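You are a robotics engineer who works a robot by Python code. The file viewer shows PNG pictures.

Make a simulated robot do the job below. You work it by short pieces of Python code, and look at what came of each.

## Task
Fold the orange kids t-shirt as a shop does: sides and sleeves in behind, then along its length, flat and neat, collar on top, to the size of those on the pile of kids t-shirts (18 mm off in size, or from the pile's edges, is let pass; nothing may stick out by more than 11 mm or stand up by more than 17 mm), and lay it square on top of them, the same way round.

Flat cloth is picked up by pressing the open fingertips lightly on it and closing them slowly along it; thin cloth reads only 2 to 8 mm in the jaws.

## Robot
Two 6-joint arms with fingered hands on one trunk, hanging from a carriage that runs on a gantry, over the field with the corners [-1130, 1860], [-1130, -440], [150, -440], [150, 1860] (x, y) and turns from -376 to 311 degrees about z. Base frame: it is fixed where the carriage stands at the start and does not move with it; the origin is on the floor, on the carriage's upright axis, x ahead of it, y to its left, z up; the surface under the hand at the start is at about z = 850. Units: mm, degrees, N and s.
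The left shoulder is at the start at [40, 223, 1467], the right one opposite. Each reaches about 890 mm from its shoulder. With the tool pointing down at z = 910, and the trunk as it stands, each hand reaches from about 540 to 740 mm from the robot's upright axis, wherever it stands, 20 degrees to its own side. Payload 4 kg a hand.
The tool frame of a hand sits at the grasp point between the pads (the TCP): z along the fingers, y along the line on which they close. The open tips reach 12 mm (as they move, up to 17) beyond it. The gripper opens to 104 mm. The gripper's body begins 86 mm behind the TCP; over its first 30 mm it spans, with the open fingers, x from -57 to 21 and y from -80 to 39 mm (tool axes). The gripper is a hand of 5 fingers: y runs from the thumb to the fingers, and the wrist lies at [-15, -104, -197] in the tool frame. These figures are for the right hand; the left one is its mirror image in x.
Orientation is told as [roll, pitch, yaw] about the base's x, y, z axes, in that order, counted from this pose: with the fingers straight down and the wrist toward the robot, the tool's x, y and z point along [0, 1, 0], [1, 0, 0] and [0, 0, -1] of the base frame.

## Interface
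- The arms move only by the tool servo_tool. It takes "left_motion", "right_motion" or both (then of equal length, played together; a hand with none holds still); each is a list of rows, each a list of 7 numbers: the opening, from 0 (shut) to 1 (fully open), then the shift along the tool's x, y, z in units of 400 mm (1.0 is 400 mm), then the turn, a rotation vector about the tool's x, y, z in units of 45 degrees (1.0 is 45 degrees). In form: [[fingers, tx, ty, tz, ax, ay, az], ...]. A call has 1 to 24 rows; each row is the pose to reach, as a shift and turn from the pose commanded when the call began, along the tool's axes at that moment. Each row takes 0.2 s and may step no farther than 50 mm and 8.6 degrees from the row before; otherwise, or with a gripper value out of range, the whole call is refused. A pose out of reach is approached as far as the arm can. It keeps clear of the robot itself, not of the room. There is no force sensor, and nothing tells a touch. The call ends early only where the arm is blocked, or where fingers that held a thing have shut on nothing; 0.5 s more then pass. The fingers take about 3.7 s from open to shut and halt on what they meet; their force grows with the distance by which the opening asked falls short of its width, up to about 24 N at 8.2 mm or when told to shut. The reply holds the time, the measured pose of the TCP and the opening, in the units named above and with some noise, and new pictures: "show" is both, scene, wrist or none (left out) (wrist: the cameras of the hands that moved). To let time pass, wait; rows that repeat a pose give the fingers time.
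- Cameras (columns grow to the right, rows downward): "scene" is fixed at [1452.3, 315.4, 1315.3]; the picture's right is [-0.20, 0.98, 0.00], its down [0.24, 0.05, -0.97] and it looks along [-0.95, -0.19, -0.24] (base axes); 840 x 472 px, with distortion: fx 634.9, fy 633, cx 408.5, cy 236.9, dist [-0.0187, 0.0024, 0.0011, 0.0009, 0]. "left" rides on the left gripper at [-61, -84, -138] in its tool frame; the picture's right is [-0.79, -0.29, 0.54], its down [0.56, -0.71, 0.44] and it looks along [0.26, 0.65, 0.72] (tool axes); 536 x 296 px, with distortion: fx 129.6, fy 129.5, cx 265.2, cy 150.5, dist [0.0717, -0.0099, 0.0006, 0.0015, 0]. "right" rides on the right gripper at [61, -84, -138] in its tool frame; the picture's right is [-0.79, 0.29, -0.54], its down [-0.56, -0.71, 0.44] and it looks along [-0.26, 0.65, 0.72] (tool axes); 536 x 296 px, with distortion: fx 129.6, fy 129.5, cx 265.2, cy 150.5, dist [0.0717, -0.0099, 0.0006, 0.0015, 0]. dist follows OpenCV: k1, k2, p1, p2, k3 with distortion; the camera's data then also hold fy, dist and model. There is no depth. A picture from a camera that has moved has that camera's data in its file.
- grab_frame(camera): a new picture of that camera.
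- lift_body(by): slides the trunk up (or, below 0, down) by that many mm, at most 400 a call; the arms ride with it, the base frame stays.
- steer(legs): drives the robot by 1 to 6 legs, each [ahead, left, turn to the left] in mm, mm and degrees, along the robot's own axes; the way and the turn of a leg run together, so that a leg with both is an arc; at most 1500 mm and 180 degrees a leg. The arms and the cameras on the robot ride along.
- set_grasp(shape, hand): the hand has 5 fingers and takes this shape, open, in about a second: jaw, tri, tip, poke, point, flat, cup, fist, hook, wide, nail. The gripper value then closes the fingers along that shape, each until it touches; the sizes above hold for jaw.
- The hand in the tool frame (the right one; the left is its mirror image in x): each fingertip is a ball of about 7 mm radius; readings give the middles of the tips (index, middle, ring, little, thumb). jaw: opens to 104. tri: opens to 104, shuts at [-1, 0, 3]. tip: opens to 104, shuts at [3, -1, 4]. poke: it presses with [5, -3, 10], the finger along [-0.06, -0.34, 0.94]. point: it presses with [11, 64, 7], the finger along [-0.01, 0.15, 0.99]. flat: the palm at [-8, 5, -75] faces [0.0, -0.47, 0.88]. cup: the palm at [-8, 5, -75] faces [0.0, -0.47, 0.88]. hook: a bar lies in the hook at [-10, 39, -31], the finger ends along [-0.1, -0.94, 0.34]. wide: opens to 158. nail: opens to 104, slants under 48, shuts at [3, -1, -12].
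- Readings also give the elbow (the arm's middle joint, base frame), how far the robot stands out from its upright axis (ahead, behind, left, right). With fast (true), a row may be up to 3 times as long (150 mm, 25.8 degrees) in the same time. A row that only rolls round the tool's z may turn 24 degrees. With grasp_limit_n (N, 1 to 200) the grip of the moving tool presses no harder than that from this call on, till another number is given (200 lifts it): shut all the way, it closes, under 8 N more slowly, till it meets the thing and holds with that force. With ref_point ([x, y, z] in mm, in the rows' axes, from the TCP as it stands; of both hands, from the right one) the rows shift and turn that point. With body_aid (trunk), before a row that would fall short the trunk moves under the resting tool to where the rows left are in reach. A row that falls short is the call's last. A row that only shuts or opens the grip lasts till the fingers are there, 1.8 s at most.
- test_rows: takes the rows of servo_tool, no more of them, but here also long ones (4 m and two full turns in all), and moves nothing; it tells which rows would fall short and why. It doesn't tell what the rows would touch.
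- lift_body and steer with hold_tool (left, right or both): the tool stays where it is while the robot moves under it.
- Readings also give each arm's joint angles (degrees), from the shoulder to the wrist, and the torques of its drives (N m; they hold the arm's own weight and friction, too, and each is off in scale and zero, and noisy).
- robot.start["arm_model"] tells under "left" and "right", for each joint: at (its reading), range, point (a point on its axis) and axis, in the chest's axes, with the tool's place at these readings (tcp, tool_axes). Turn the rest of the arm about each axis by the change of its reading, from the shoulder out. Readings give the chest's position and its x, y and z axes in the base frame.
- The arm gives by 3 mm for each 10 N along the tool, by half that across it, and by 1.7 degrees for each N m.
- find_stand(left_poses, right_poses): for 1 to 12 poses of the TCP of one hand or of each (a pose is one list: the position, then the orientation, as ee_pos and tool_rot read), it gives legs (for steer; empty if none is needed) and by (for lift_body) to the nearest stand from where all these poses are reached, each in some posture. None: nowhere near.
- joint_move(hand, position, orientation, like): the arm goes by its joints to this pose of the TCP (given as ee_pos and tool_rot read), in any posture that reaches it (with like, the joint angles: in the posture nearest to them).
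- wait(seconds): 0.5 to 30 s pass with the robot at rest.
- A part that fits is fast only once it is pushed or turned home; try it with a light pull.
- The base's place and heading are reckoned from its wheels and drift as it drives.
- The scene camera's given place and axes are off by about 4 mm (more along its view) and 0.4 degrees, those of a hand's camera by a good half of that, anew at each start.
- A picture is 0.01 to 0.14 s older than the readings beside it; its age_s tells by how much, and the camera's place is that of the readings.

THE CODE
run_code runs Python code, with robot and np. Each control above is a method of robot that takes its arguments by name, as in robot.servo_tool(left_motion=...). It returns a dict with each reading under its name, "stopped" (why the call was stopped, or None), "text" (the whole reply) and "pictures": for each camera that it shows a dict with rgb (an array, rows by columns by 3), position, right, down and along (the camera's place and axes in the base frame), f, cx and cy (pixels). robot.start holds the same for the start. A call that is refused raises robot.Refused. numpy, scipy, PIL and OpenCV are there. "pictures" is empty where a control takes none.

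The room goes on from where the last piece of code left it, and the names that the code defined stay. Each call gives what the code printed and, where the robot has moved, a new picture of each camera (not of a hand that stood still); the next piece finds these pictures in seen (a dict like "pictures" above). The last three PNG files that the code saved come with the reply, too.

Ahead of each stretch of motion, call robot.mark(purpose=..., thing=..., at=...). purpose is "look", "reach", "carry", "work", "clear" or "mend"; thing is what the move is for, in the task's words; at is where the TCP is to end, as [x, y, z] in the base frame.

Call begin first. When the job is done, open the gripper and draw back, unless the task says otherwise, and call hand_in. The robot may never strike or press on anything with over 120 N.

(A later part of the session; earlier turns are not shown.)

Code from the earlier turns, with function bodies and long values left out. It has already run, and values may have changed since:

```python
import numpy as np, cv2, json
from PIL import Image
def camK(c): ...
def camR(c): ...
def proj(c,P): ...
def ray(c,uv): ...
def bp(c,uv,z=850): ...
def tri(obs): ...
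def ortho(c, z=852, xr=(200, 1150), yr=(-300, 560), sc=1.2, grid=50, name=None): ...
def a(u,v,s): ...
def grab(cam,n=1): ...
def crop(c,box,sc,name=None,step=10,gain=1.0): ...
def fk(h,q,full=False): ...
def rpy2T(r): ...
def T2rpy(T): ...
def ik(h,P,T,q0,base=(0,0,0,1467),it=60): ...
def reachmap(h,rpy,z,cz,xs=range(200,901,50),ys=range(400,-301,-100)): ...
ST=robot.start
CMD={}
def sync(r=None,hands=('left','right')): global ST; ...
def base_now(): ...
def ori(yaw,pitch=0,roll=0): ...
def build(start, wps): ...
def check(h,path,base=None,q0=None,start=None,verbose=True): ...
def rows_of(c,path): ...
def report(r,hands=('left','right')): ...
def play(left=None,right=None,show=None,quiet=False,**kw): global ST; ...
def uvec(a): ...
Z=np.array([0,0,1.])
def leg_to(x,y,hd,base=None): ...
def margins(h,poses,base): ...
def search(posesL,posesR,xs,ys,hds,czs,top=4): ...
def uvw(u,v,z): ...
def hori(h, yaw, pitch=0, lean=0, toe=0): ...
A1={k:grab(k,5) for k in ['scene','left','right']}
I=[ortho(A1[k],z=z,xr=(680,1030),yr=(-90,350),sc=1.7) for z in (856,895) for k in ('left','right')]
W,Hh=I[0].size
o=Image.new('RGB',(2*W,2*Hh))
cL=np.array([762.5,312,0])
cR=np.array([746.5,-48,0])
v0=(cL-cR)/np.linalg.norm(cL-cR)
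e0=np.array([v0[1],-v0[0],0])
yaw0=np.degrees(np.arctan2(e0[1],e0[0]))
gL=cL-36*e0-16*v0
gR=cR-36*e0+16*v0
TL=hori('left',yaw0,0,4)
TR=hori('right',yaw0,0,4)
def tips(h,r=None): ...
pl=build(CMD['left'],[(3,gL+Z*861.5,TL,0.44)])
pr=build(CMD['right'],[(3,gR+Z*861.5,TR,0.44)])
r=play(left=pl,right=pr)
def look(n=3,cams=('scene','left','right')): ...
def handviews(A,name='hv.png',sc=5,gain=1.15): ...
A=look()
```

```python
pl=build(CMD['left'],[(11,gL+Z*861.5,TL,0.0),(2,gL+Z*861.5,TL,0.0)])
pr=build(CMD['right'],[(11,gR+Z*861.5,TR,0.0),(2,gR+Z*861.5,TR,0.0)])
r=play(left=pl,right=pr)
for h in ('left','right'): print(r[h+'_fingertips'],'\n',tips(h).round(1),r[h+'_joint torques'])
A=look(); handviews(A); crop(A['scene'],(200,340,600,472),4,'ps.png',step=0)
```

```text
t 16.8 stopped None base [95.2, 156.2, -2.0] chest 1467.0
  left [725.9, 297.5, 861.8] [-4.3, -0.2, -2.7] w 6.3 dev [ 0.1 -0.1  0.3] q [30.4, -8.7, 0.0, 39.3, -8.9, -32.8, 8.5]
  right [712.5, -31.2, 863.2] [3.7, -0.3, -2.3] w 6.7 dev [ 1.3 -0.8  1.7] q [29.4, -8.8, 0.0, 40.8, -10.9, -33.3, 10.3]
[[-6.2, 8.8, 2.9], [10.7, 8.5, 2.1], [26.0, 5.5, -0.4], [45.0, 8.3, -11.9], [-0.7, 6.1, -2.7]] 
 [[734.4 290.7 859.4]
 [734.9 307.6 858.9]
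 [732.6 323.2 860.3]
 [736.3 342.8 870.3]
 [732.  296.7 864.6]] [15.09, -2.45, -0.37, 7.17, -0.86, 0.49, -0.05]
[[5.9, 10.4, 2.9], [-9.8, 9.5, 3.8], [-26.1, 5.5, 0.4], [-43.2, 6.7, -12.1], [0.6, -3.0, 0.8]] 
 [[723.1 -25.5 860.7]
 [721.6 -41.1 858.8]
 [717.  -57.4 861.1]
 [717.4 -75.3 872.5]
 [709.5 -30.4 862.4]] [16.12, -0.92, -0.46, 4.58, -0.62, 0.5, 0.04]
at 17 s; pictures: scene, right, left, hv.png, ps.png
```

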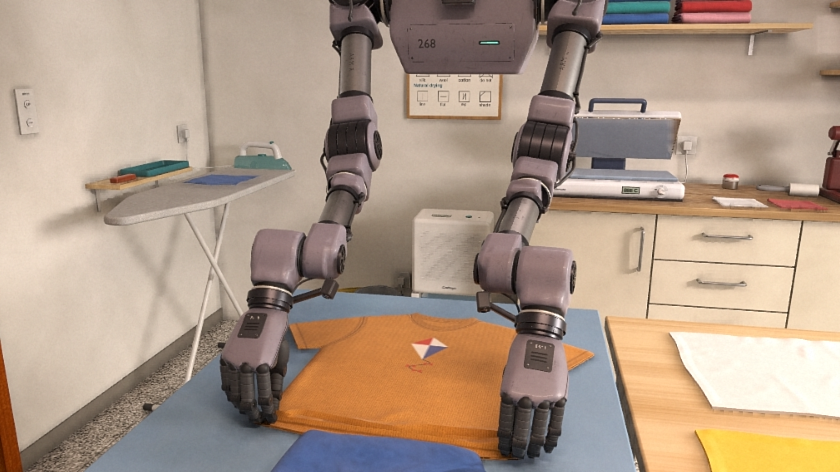

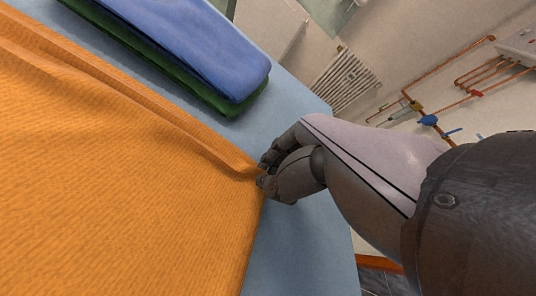

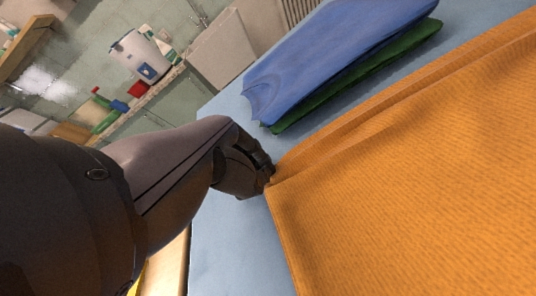

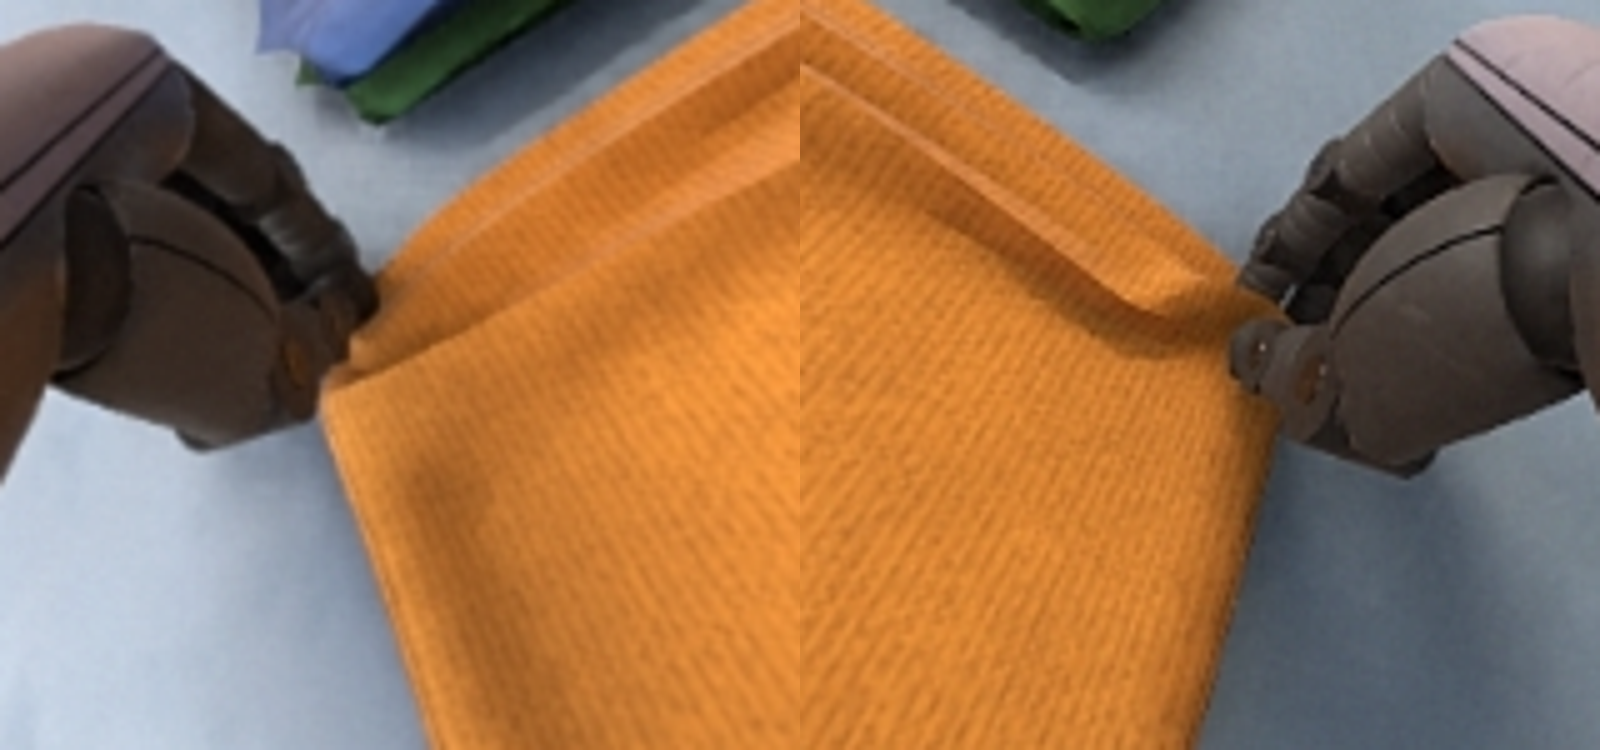

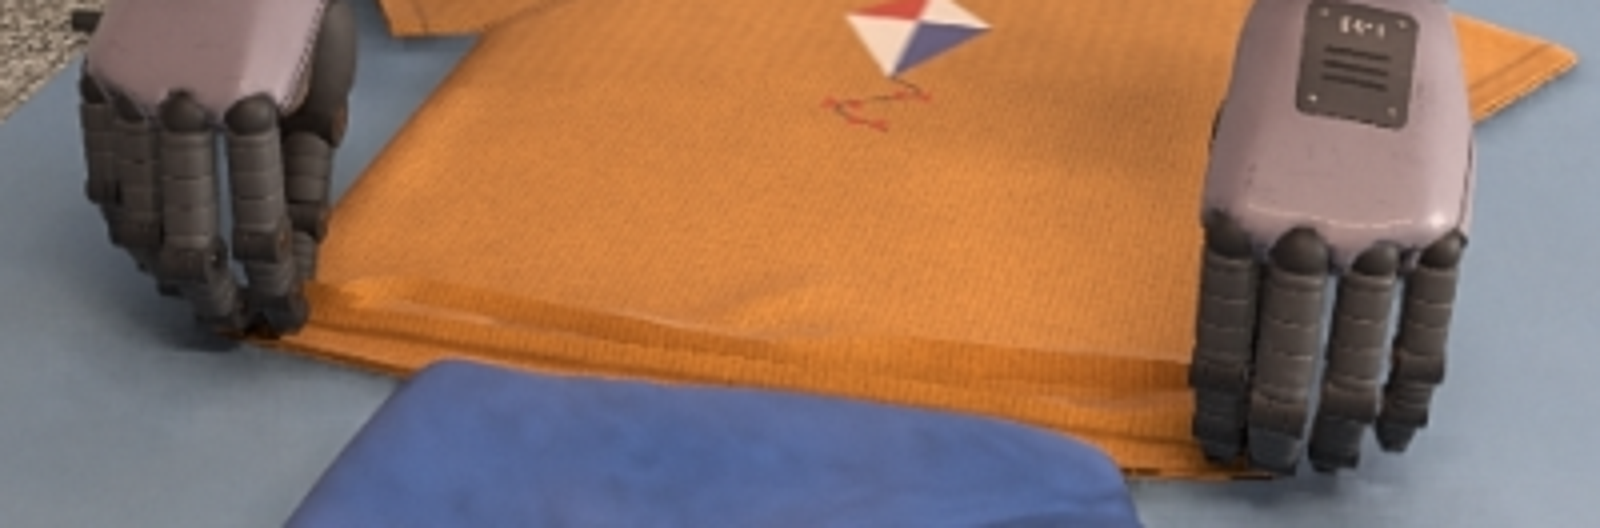

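```python
robot.mark(purpose='work',thing='orange kids t-shirt: turn it face down',at=list(map(float,gL+Z*1400)))
TL2=hori('left',yaw0,4,4); TR2=hori('right',yaw0,4,4)
pl=build(CMD['left'],[(2,gL+Z*875,TL,0),(5,gL-5*e0+Z*985,TL2,0)])
pr=build(CMD['right'],[(2,gR+Z*875,TR,0),(5,gR-5*e0+Z*985,TR2,0)])
r=play(left=pl,right=pr)
for h in ('left','right'): print(r[h+'_fingertips'])
A=look(); handviews(A); crop(A['scene'],(200,272,620,472),4,'ps.png',step=0)
```

```text
STOPPED time: 18.4
left_ee_pos: [721.0, 297.6, 959.5]
left_tool_rot: [-4.1, -3.2, -2.6]
left_gripper_width: 0.0
left_shape: jaw
left_fingertips: [[-6.4, 5.6, 3.9], [9.7, 5.5, 4.1], [25.9, 4.0, -0.2], [43.6, 5.7, -12.5], [0.0, -1.9, 1.3]]
left_joint angles: [22.3, -11.1, 0.0, 70.0, -8.8, -52.3, 4.0]
left_joint torques: [15.47, -2.83, -0.36, 7.83, -0.8, 0.67, -0.04]
left_elbow: [293.0, 306.0, 1166.0]
right_ee_pos: [706.9, -30.9, 959.5]
right_tool_rot: [4.0, -3.2, -2.3]
right_gripper_width: 6.3
right_shape: jaw
right_fingertips: [[5.9, 10.4, 2.9], [-10.0, 10.1, 3.6], [-26.1, 5.5, 0.4], [-43.2, 6.7, -12.1], [0.6, -3.0, 0.8]]
right_joint angles: [21.7, -11.1, 0.0, 70.8, -9.6, -52.4, 4.9]
right_joint torques: [18.28, -1.79, -0.34, 6.33, -0.76, 1.16, 0.1]
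right_elbow: [279.0, -7.0, 1165.0]
left joints allow a turn about the tool's z of: [80.0, 0.0]
right joints allow a turn about the tool's z of: [10.0, -80.0]
trunk travel left (down, up): [-800.0, 0.0]
robot x, y, heading: [95.2, 156.2, -2.0]
stands out: [670.0, 90.0, 290.0, 290.0]
chest position: [91.4, 156.4, 1466.9]
chest axes: [[0.9994, -0.0348, -0.0001], [0.0348, 0.9994, 0.0], [0.0001, 0.0, 1.0]]
stopped in row 7 (left hand): the held thing left the tool; the commanded pose is now the measured one
t 18.4 stopped stopped in row 7 (left hand): the held thing left the tool; the commanded pose is now the measured one base [95.2, 156.2, -2.0] chest 1466.9
  left [721.0, 297.6, 959.5] [-4.1, -3.2, -2.6] w 0.0 dev [0. 0. 0.] q [22.3, -11.1, 0.0, 70.0, -8.8, -52.3, 4.0]
  right [706.9, -30.9, 959.5] [4.0, -3.2, -2.3] w 6.3 dev [0. 0. 0.] q [21.7, -11.1, 0.0, 70.8, -9.6, -52.4, 4.9]
[[-6.4, 5.6, 3.9], [9.7, 5.5, 4.1], [25.9, 4.0, -0.2], [43.6, 5.7, -12.5], [0.0, -1.9, 1.3]]
[[5.9, 10.4, 2.9], [-10.0, 10.1, 3.6], [-26.1, 5.5, 0.4], [-43.2, 6.7, -12.1], [0.6, -3.0, 0.8]]
at 19 s; pictures: scene, right, left, hv.png, ps.png
```

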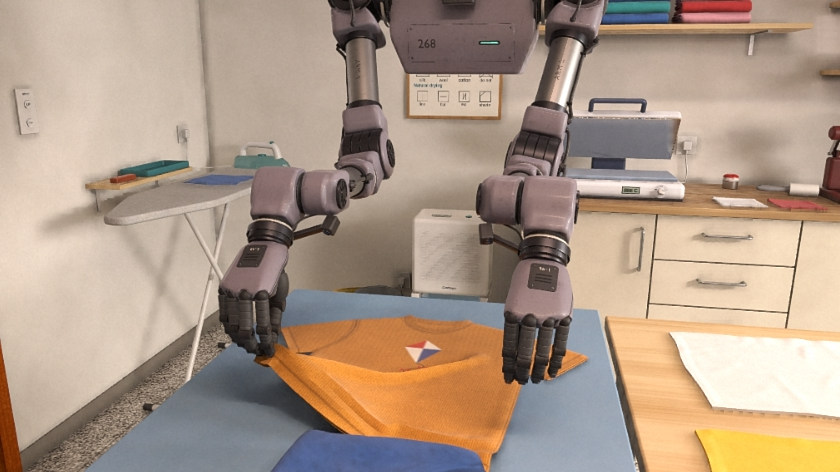

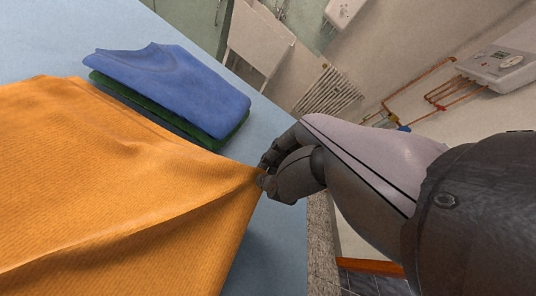

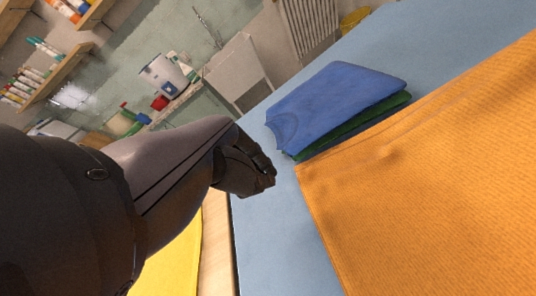

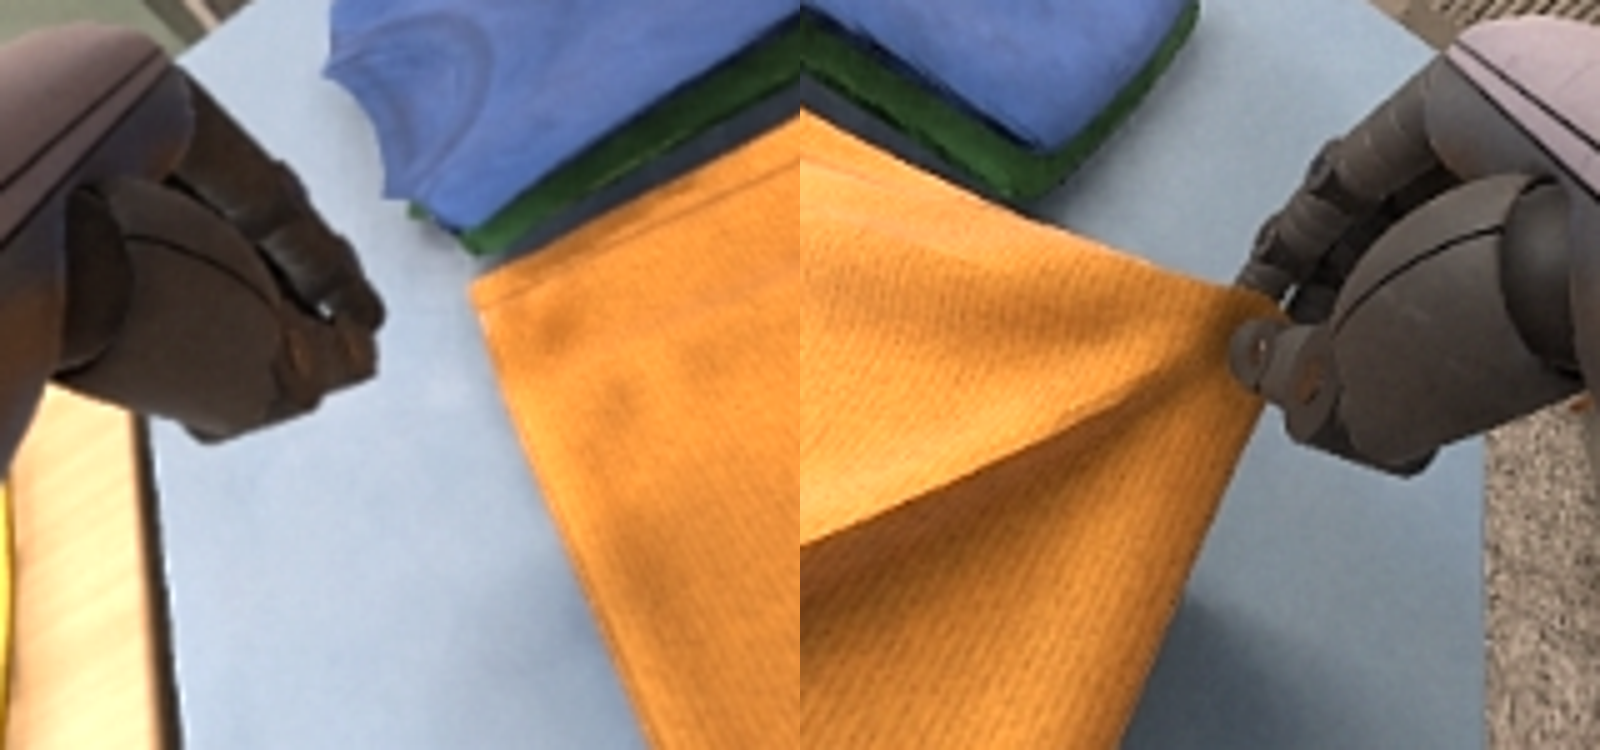

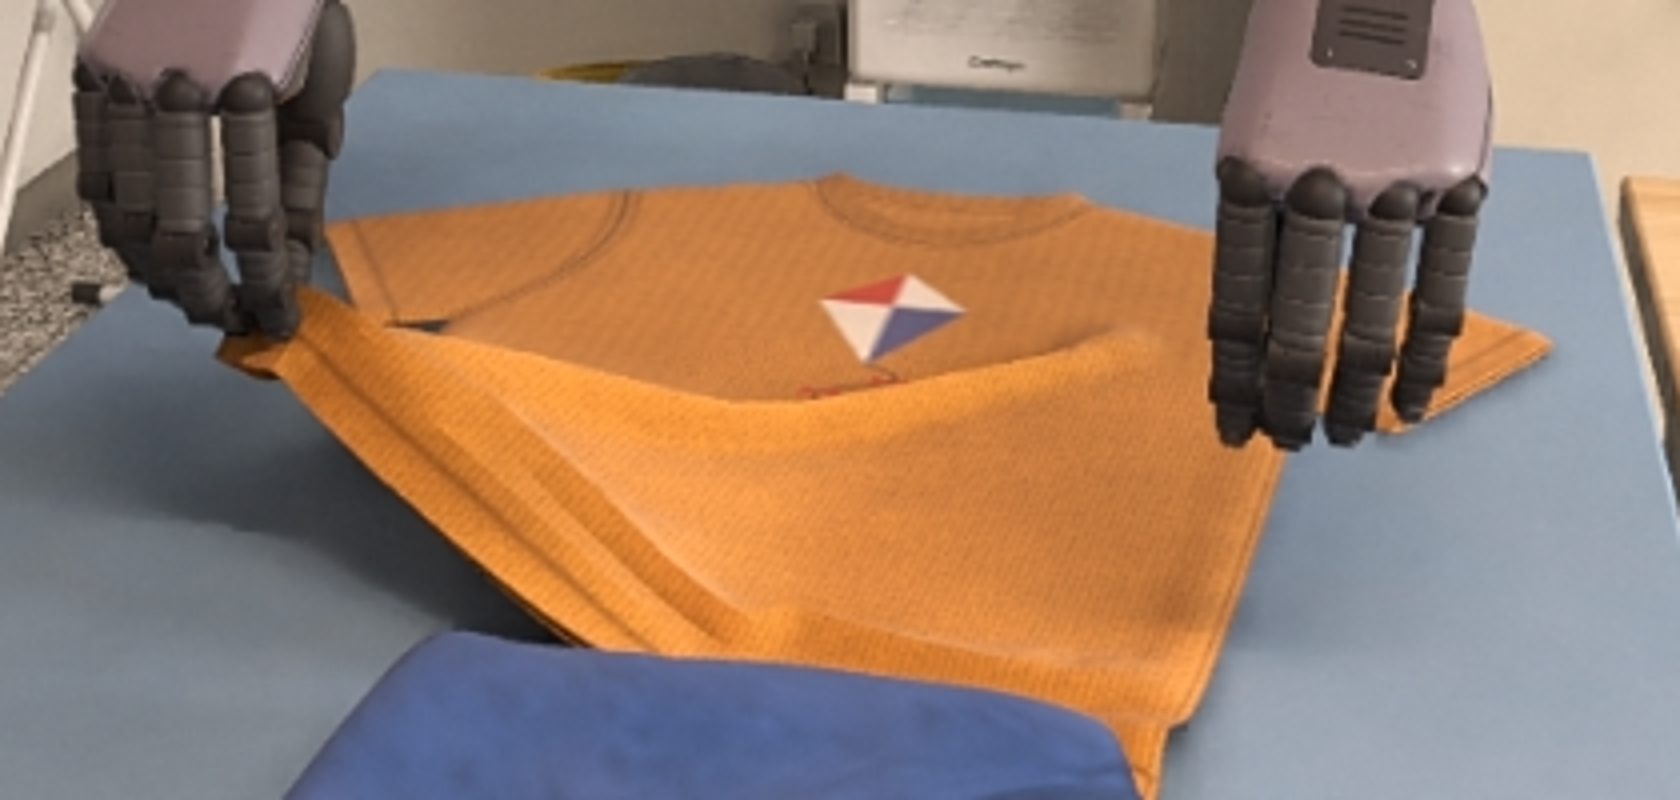

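```python
def orthos(A,z,xr,yr,sc,name,cams=('scene','left','right'),grid=50):
    I=[ortho(A[k],z=z,xr=xr,yr=yr,sc=sc,grid=grid) for k in cams]
    W,Hh=I[0].size; o=Image.new('RGB',(len(I)*W,Hh))
    for i,im in enumerate(I): o.paste(im,(i*W,0))
    o.save(name)
orthos(A,856,(580,860),(110,360),2.4,'o.png',grid=20)
crop(A['left'],(240,40,536,296),5,'pl.png',step=0)
```

```text
at 19 s; pictures: o.png, pl.png
```

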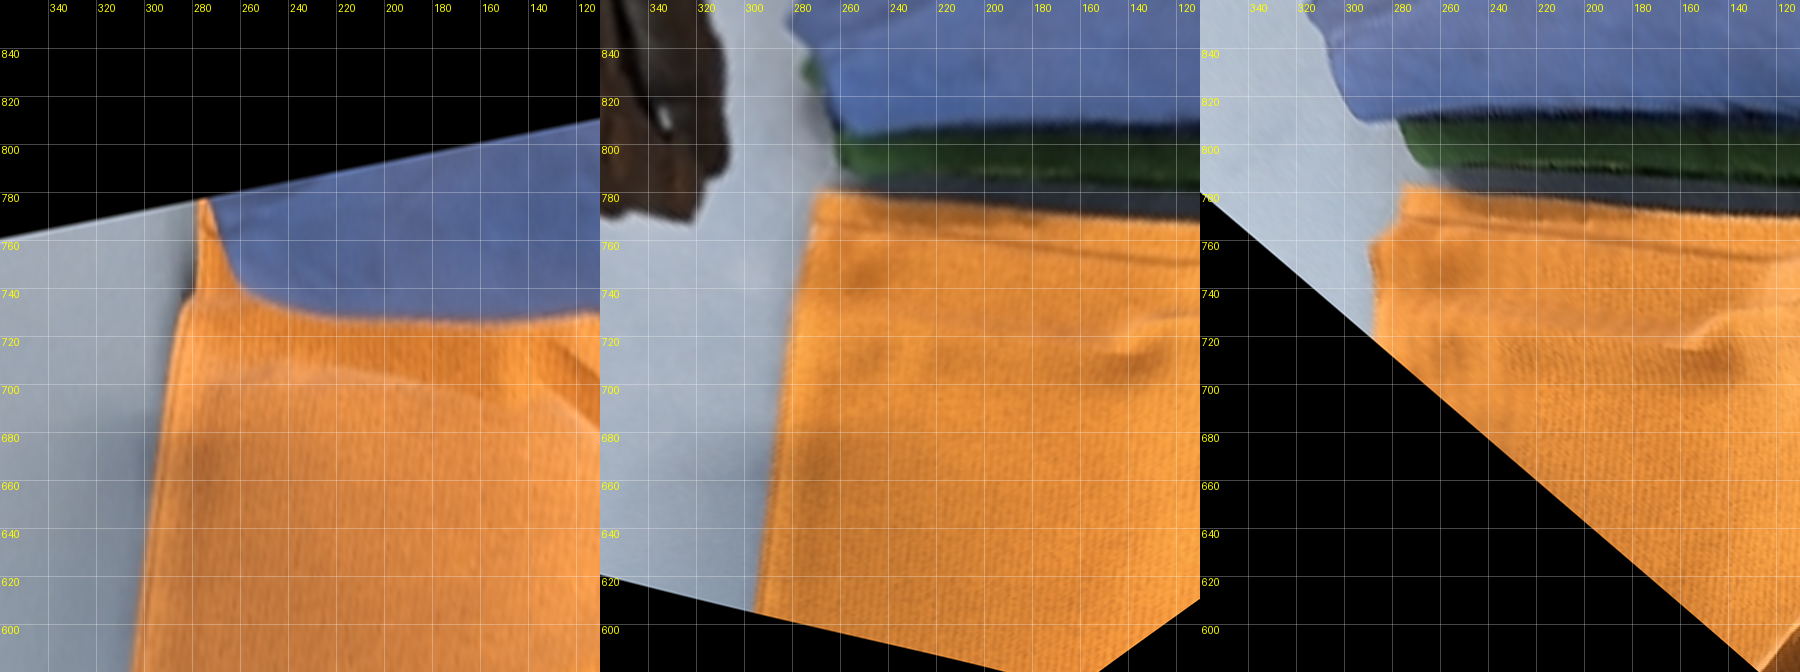

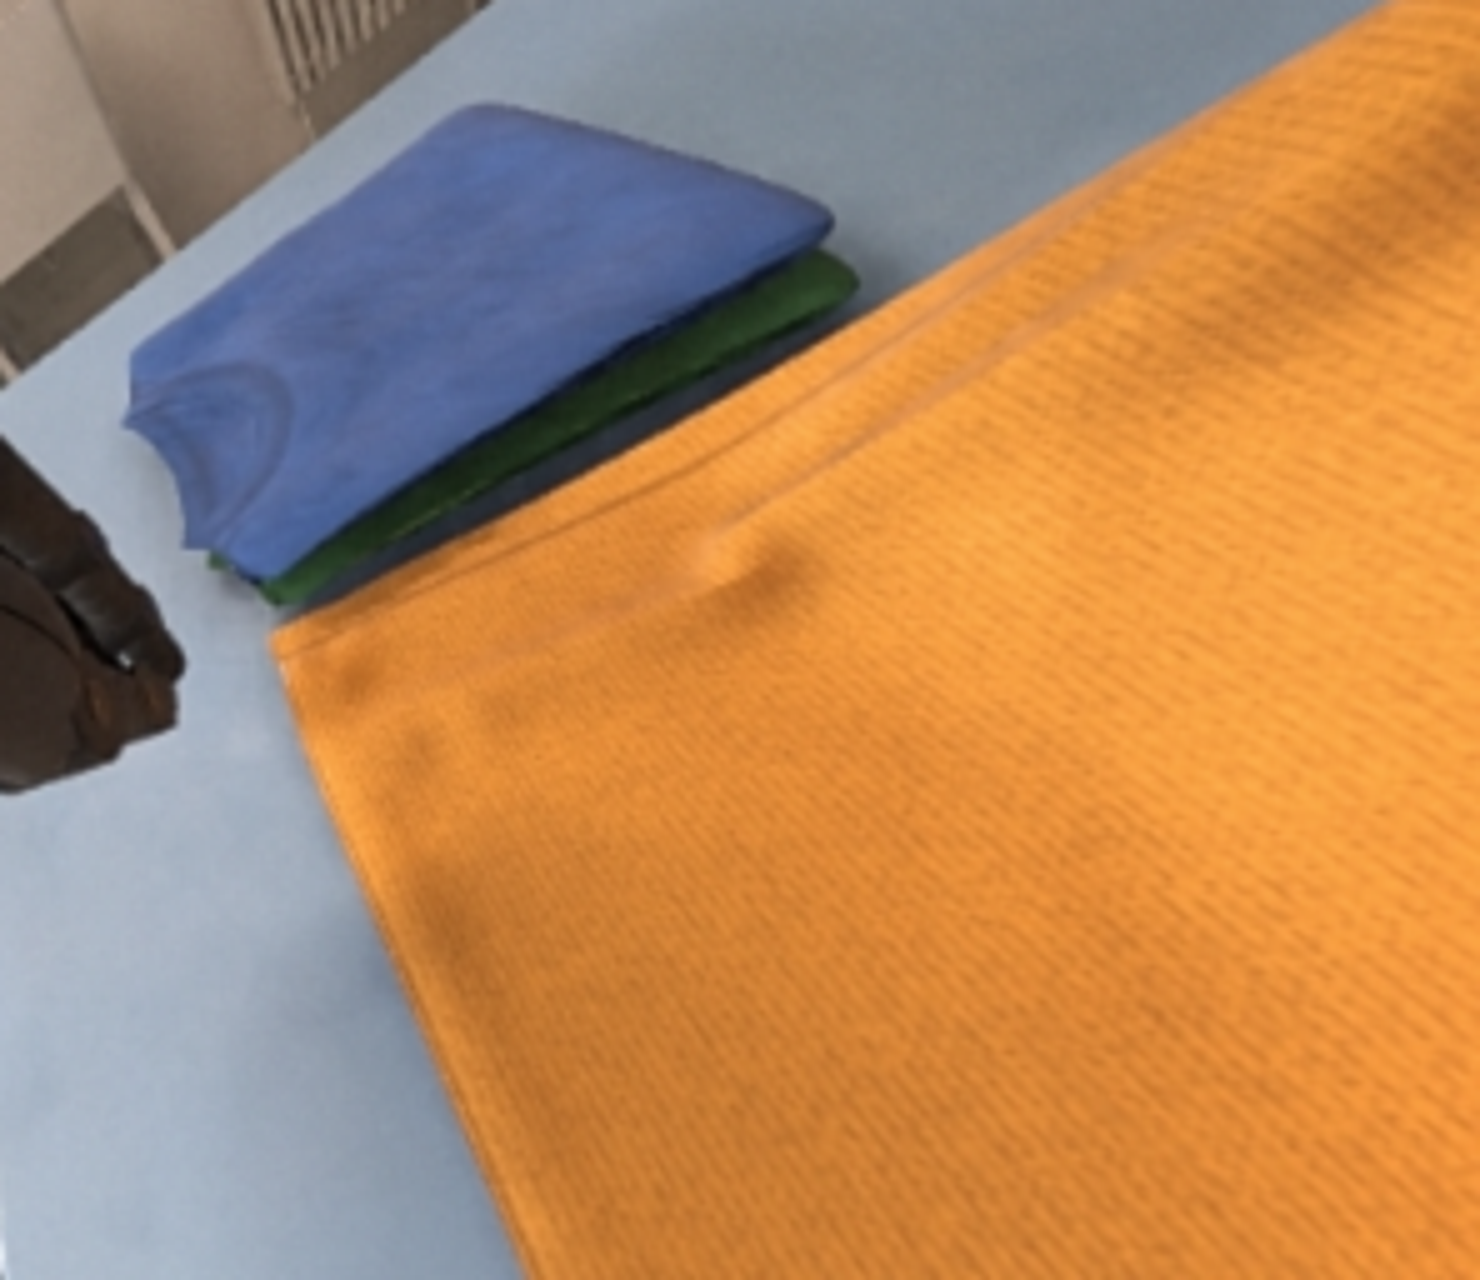

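```python
gL=np.array([726,253,0.]); TL=hori('left',-5,0,3)
robot.mark(purpose='mend',thing='orange kids t-shirt, left hem corner',at=list(map(float,gL+Z*862)))
CMD['left'][2]=0; CMD['right'][2]=0
pl=build(CMD['left'],[(7,gL+[-3,3,905],TL,0.40),(3,gL+Z*875,TL,0.42),(4,gL+Z*861.5,TL,0.42)])
check('left',pl,start=CMD['left'])
r=play(left=pl)
print(r['left_fingertips'],'\n',tips('left').round(1))
A=look(); handviews(A); crop(A['scene'],(200,272,620,472),4,'ps.png',step=0)
```

```text
left: rows 14 margin 9.1 at 5 q=[ 26. -14.   0.  56. -14. -45.   7.] err 0.0 step 11.4mm 0.6deg dq 4.4 elbow z 1167
t 21.8 stopped None base [95.1, 156.2, -2.0] chest 1467.0
  left [726.9, 253.7, 863.1] [-2.7, -0.3, -5.0] w 43.7 dev [0.9 0.7 1.6] q [32.6, -12.6, 0.0, 33.5, -17.2, -30.0, 13.3]
[[-7.8, 29.6, 4.8], [10.0, 28.1, 3.8], [27.3, 29.4, 0.0], [49.1, 30.1, -11.8], [1.0, -29.9, 3.3]] 
 [[755.7 243.1 858.8]
 [755.8 261.  859. ]
 [758.6 278.3 862. ]
 [761.2 300.5 872.7]
 [697.2 257.1 859.6]]
at 22 s; pictures: scene, left, hv.png, ps.png
```

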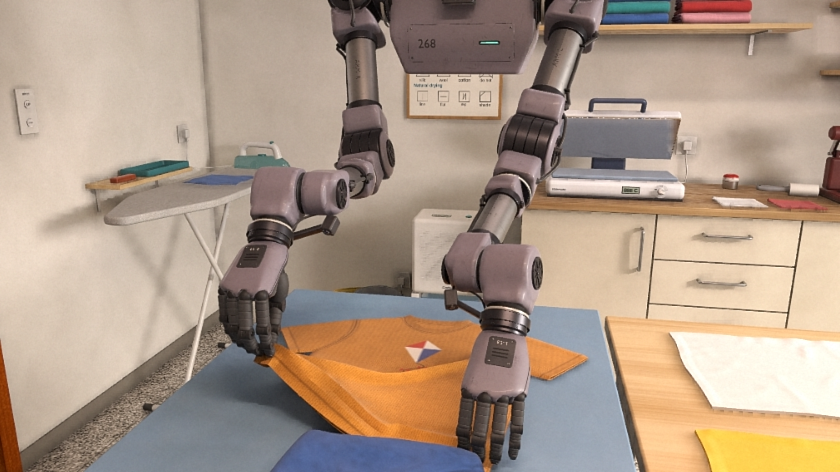

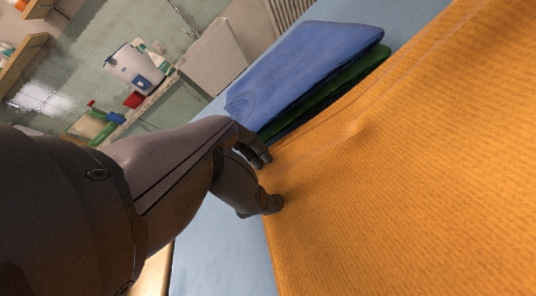

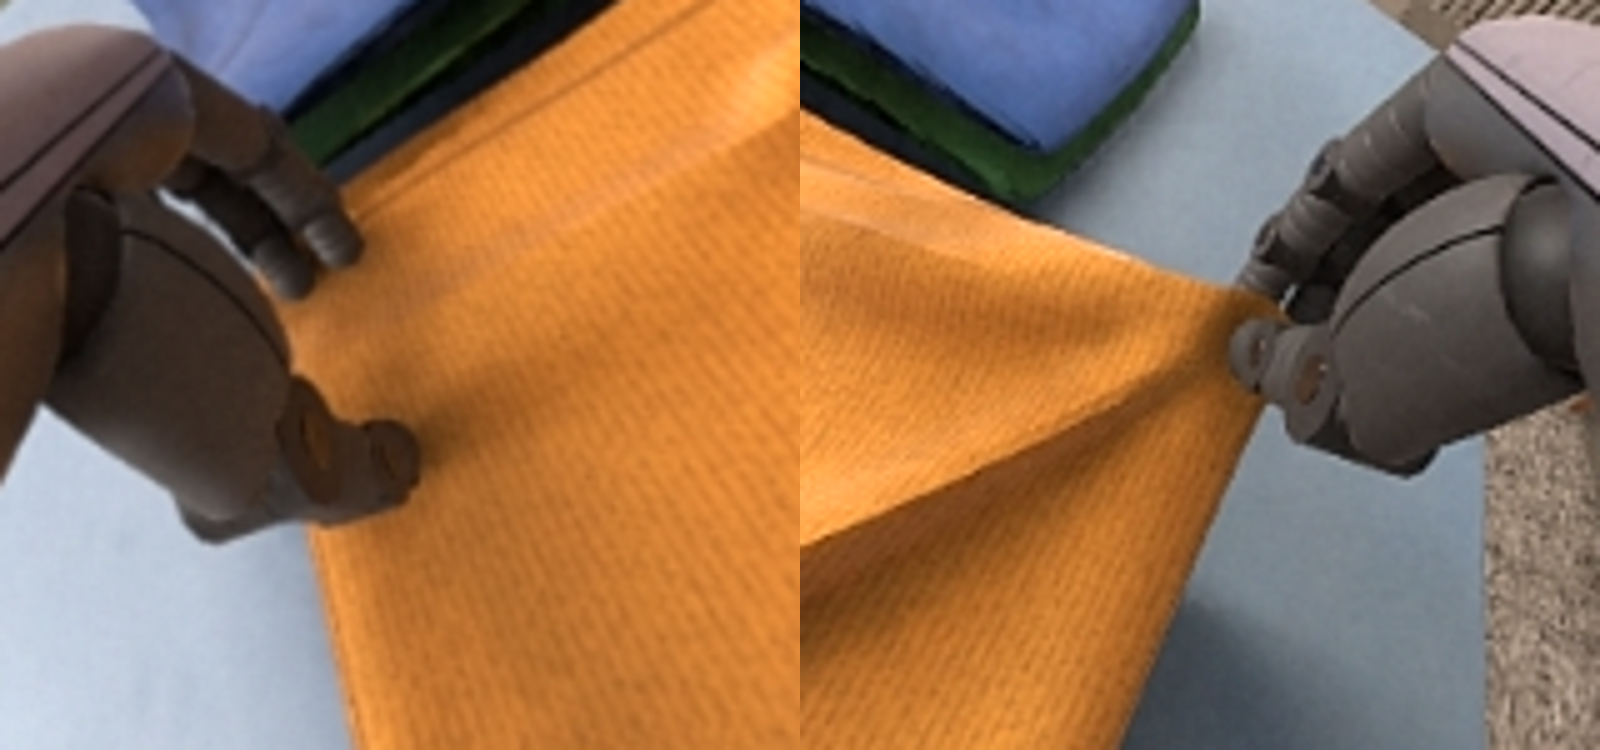

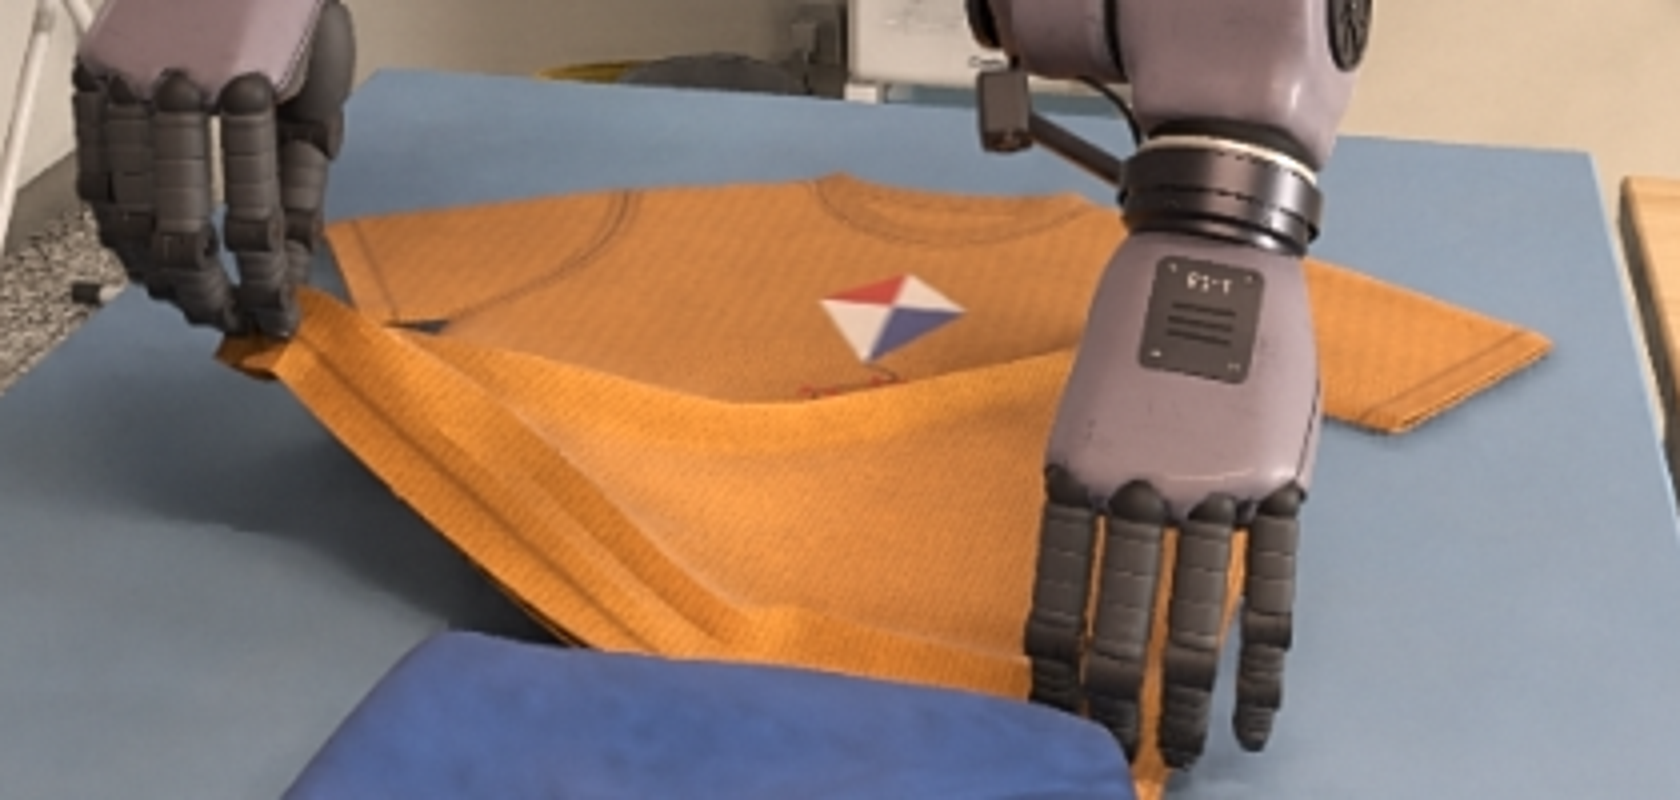

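```python
pl=build(CMD['left'],[(11,gL+Z*861.5,TL,0.0),(2,gL+Z*861.5,TL,0.0)])
r=play(left=pl,grasp_limit_n=12)
print(r['left_fingertips'],'\n',tips('left').round(1))
A=look(); handviews(A); crop(A['scene'],(200,272,620,472),4,'ps.png',step=0)
```

```text
t 25.1 stopped None base [95.2, 156.2, -2.0] chest 1467.0
  left [726.2, 253.3, 862.5] [-2.7, -0.2, -5.0] w 9.2 dev [0.2 0.3 1. ] q [32.5, -12.6, 0.0, 33.5, -17.2, -30.1, 13.2]
[[-6.0, 9.9, 3.3], [10.2, 11.3, 2.2], [26.3, 6.6, 0.3], [44.2, 7.6, -11.7], [-1.1, -5.2, 1.0]] 
 [[735.5 246.3 859.5]
 [738.3 262.4 859.9]
 [735.1 278.9 861. ]
 [737.6 297.2 872.1]
 [720.9 252.6 861.5]]
at 25 s; pictures: scene, left, hv.png, ps.png
```

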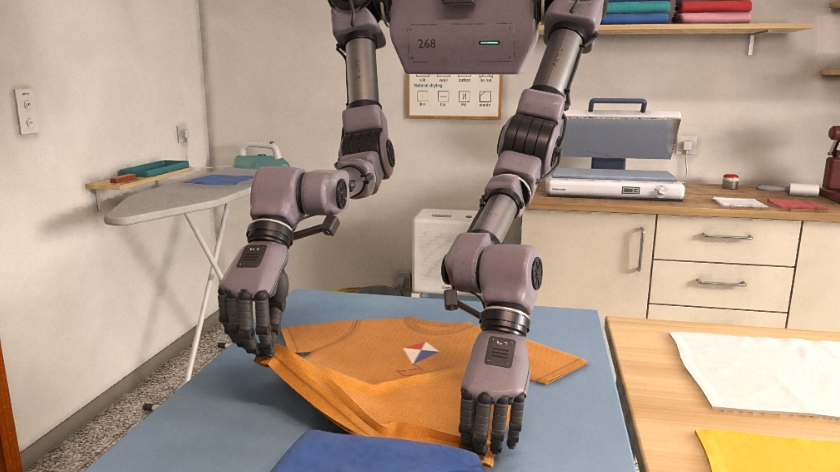

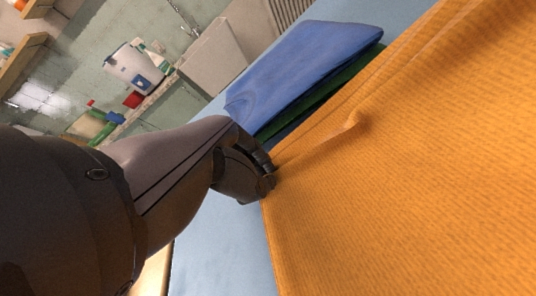

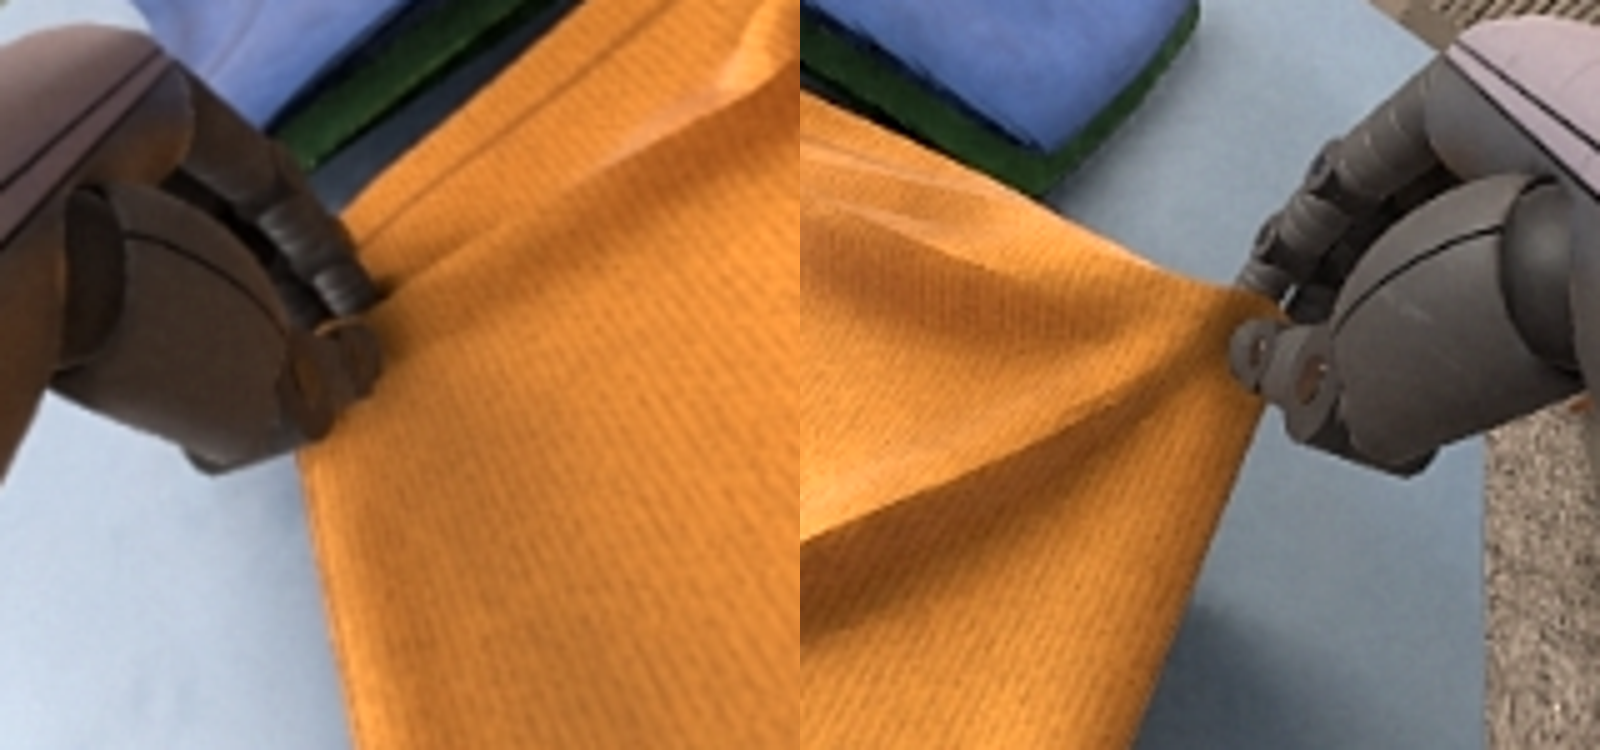

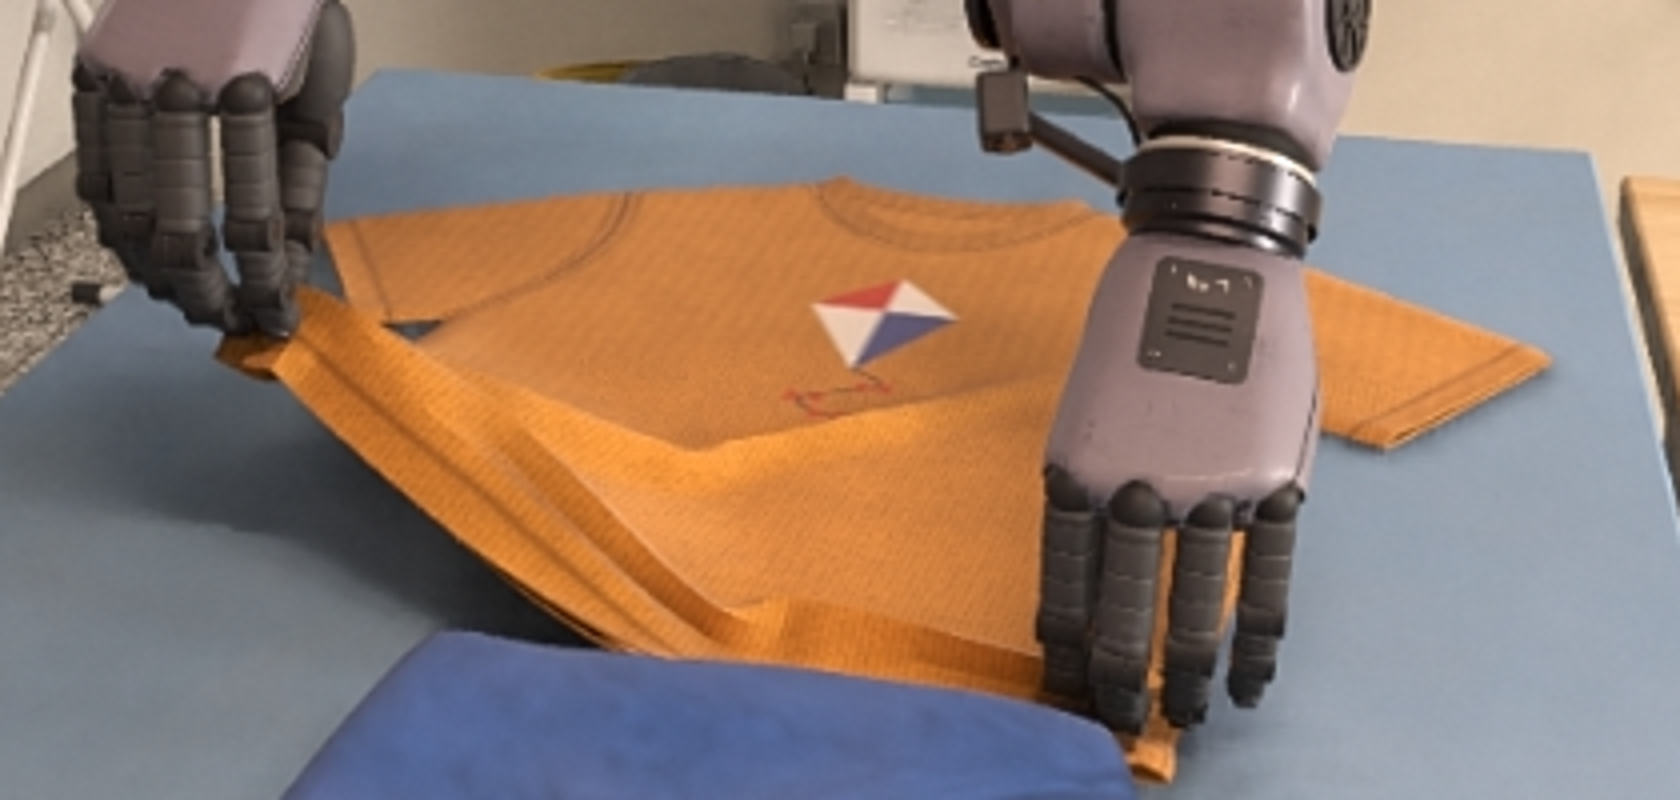

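```python
robot.mark(purpose='work',thing='orange kids t-shirt: turn it face down',at=[735,285,1400])
pl=build(CMD['left'],[(2,gL+[-2,1,875],TL,0),(5,np.array([712,280,955.]),hori('left',-2.5,3,4),0),(6,np.array([715,284,1095.]),hori('left',-2.5,8,5),0)])
pr=build(CMD['right'],[(2,CMD['right'][0],CMD['right'][1],0),(5,np.array([700,-30,975.]),hori('right',-2.5,3,4),0),(6,np.array([701,-29,1110.]),hori('right',-2.5,8,5),0)])
check('left',pl,start=CMD['left']);check('right',pr,start=CMD['right'])
r=play(left=pl,right=pr)
for h in ('left','right'): print(r[h+'_fingertips'])
A=look(); handviews(A); crop(A['scene'],(200,172,620,472),3,'ps.png',step=0)
```

```text
left: rows 13 margin 6.2 at 12 q=[ 22. -17.   0.  93. -12. -70.   0.] err 0.0 step 26.8mm 0.8deg dq 6.6 elbow z 1163
right: rows 13 margin 7.6 at 12 q=[ 22. -15.   0.  96. -11. -73.   1.] err 0.0 step 32.2mm 0.8deg dq 4.3 elbow z 1160
t 27.3 stopped None base [95.2, 156.2, -2.0] chest 1467.0
  left [715.9, 271.9, 922.9] [-3.4, -1.9, -3.5] w 4.8 dev [   0.9  -12.1 -172.1] q [23.3, -13.2, 0.0, 61.1, -12.6, -46.0, 6.2]
  right [700.7, -30.4, 969.8] [4.0, -3.2, -2.3] w 6.3 dev [  -0.3   -1.4 -140.2] q [20.6, -11.6, 0.0, 74.4, -9.7, -54.9, 4.3]
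[[-5.5, 9.6, 3.6], [10.2, 8.8, 2.4], [25.3, 4.7, -0.3], [44.0, 6.1, -11.2], [-1.1, -5.2, 1.0]]
[[5.9, 10.4, 2.9], [-10.0, 10.1, 3.6], [-26.1, 5.5, 0.4], [-43.2, 6.7, -12.1], [0.6, -3.0, 0.8]]
at 28 s; pictures: scene, right, left, hv.png, ps.png
```

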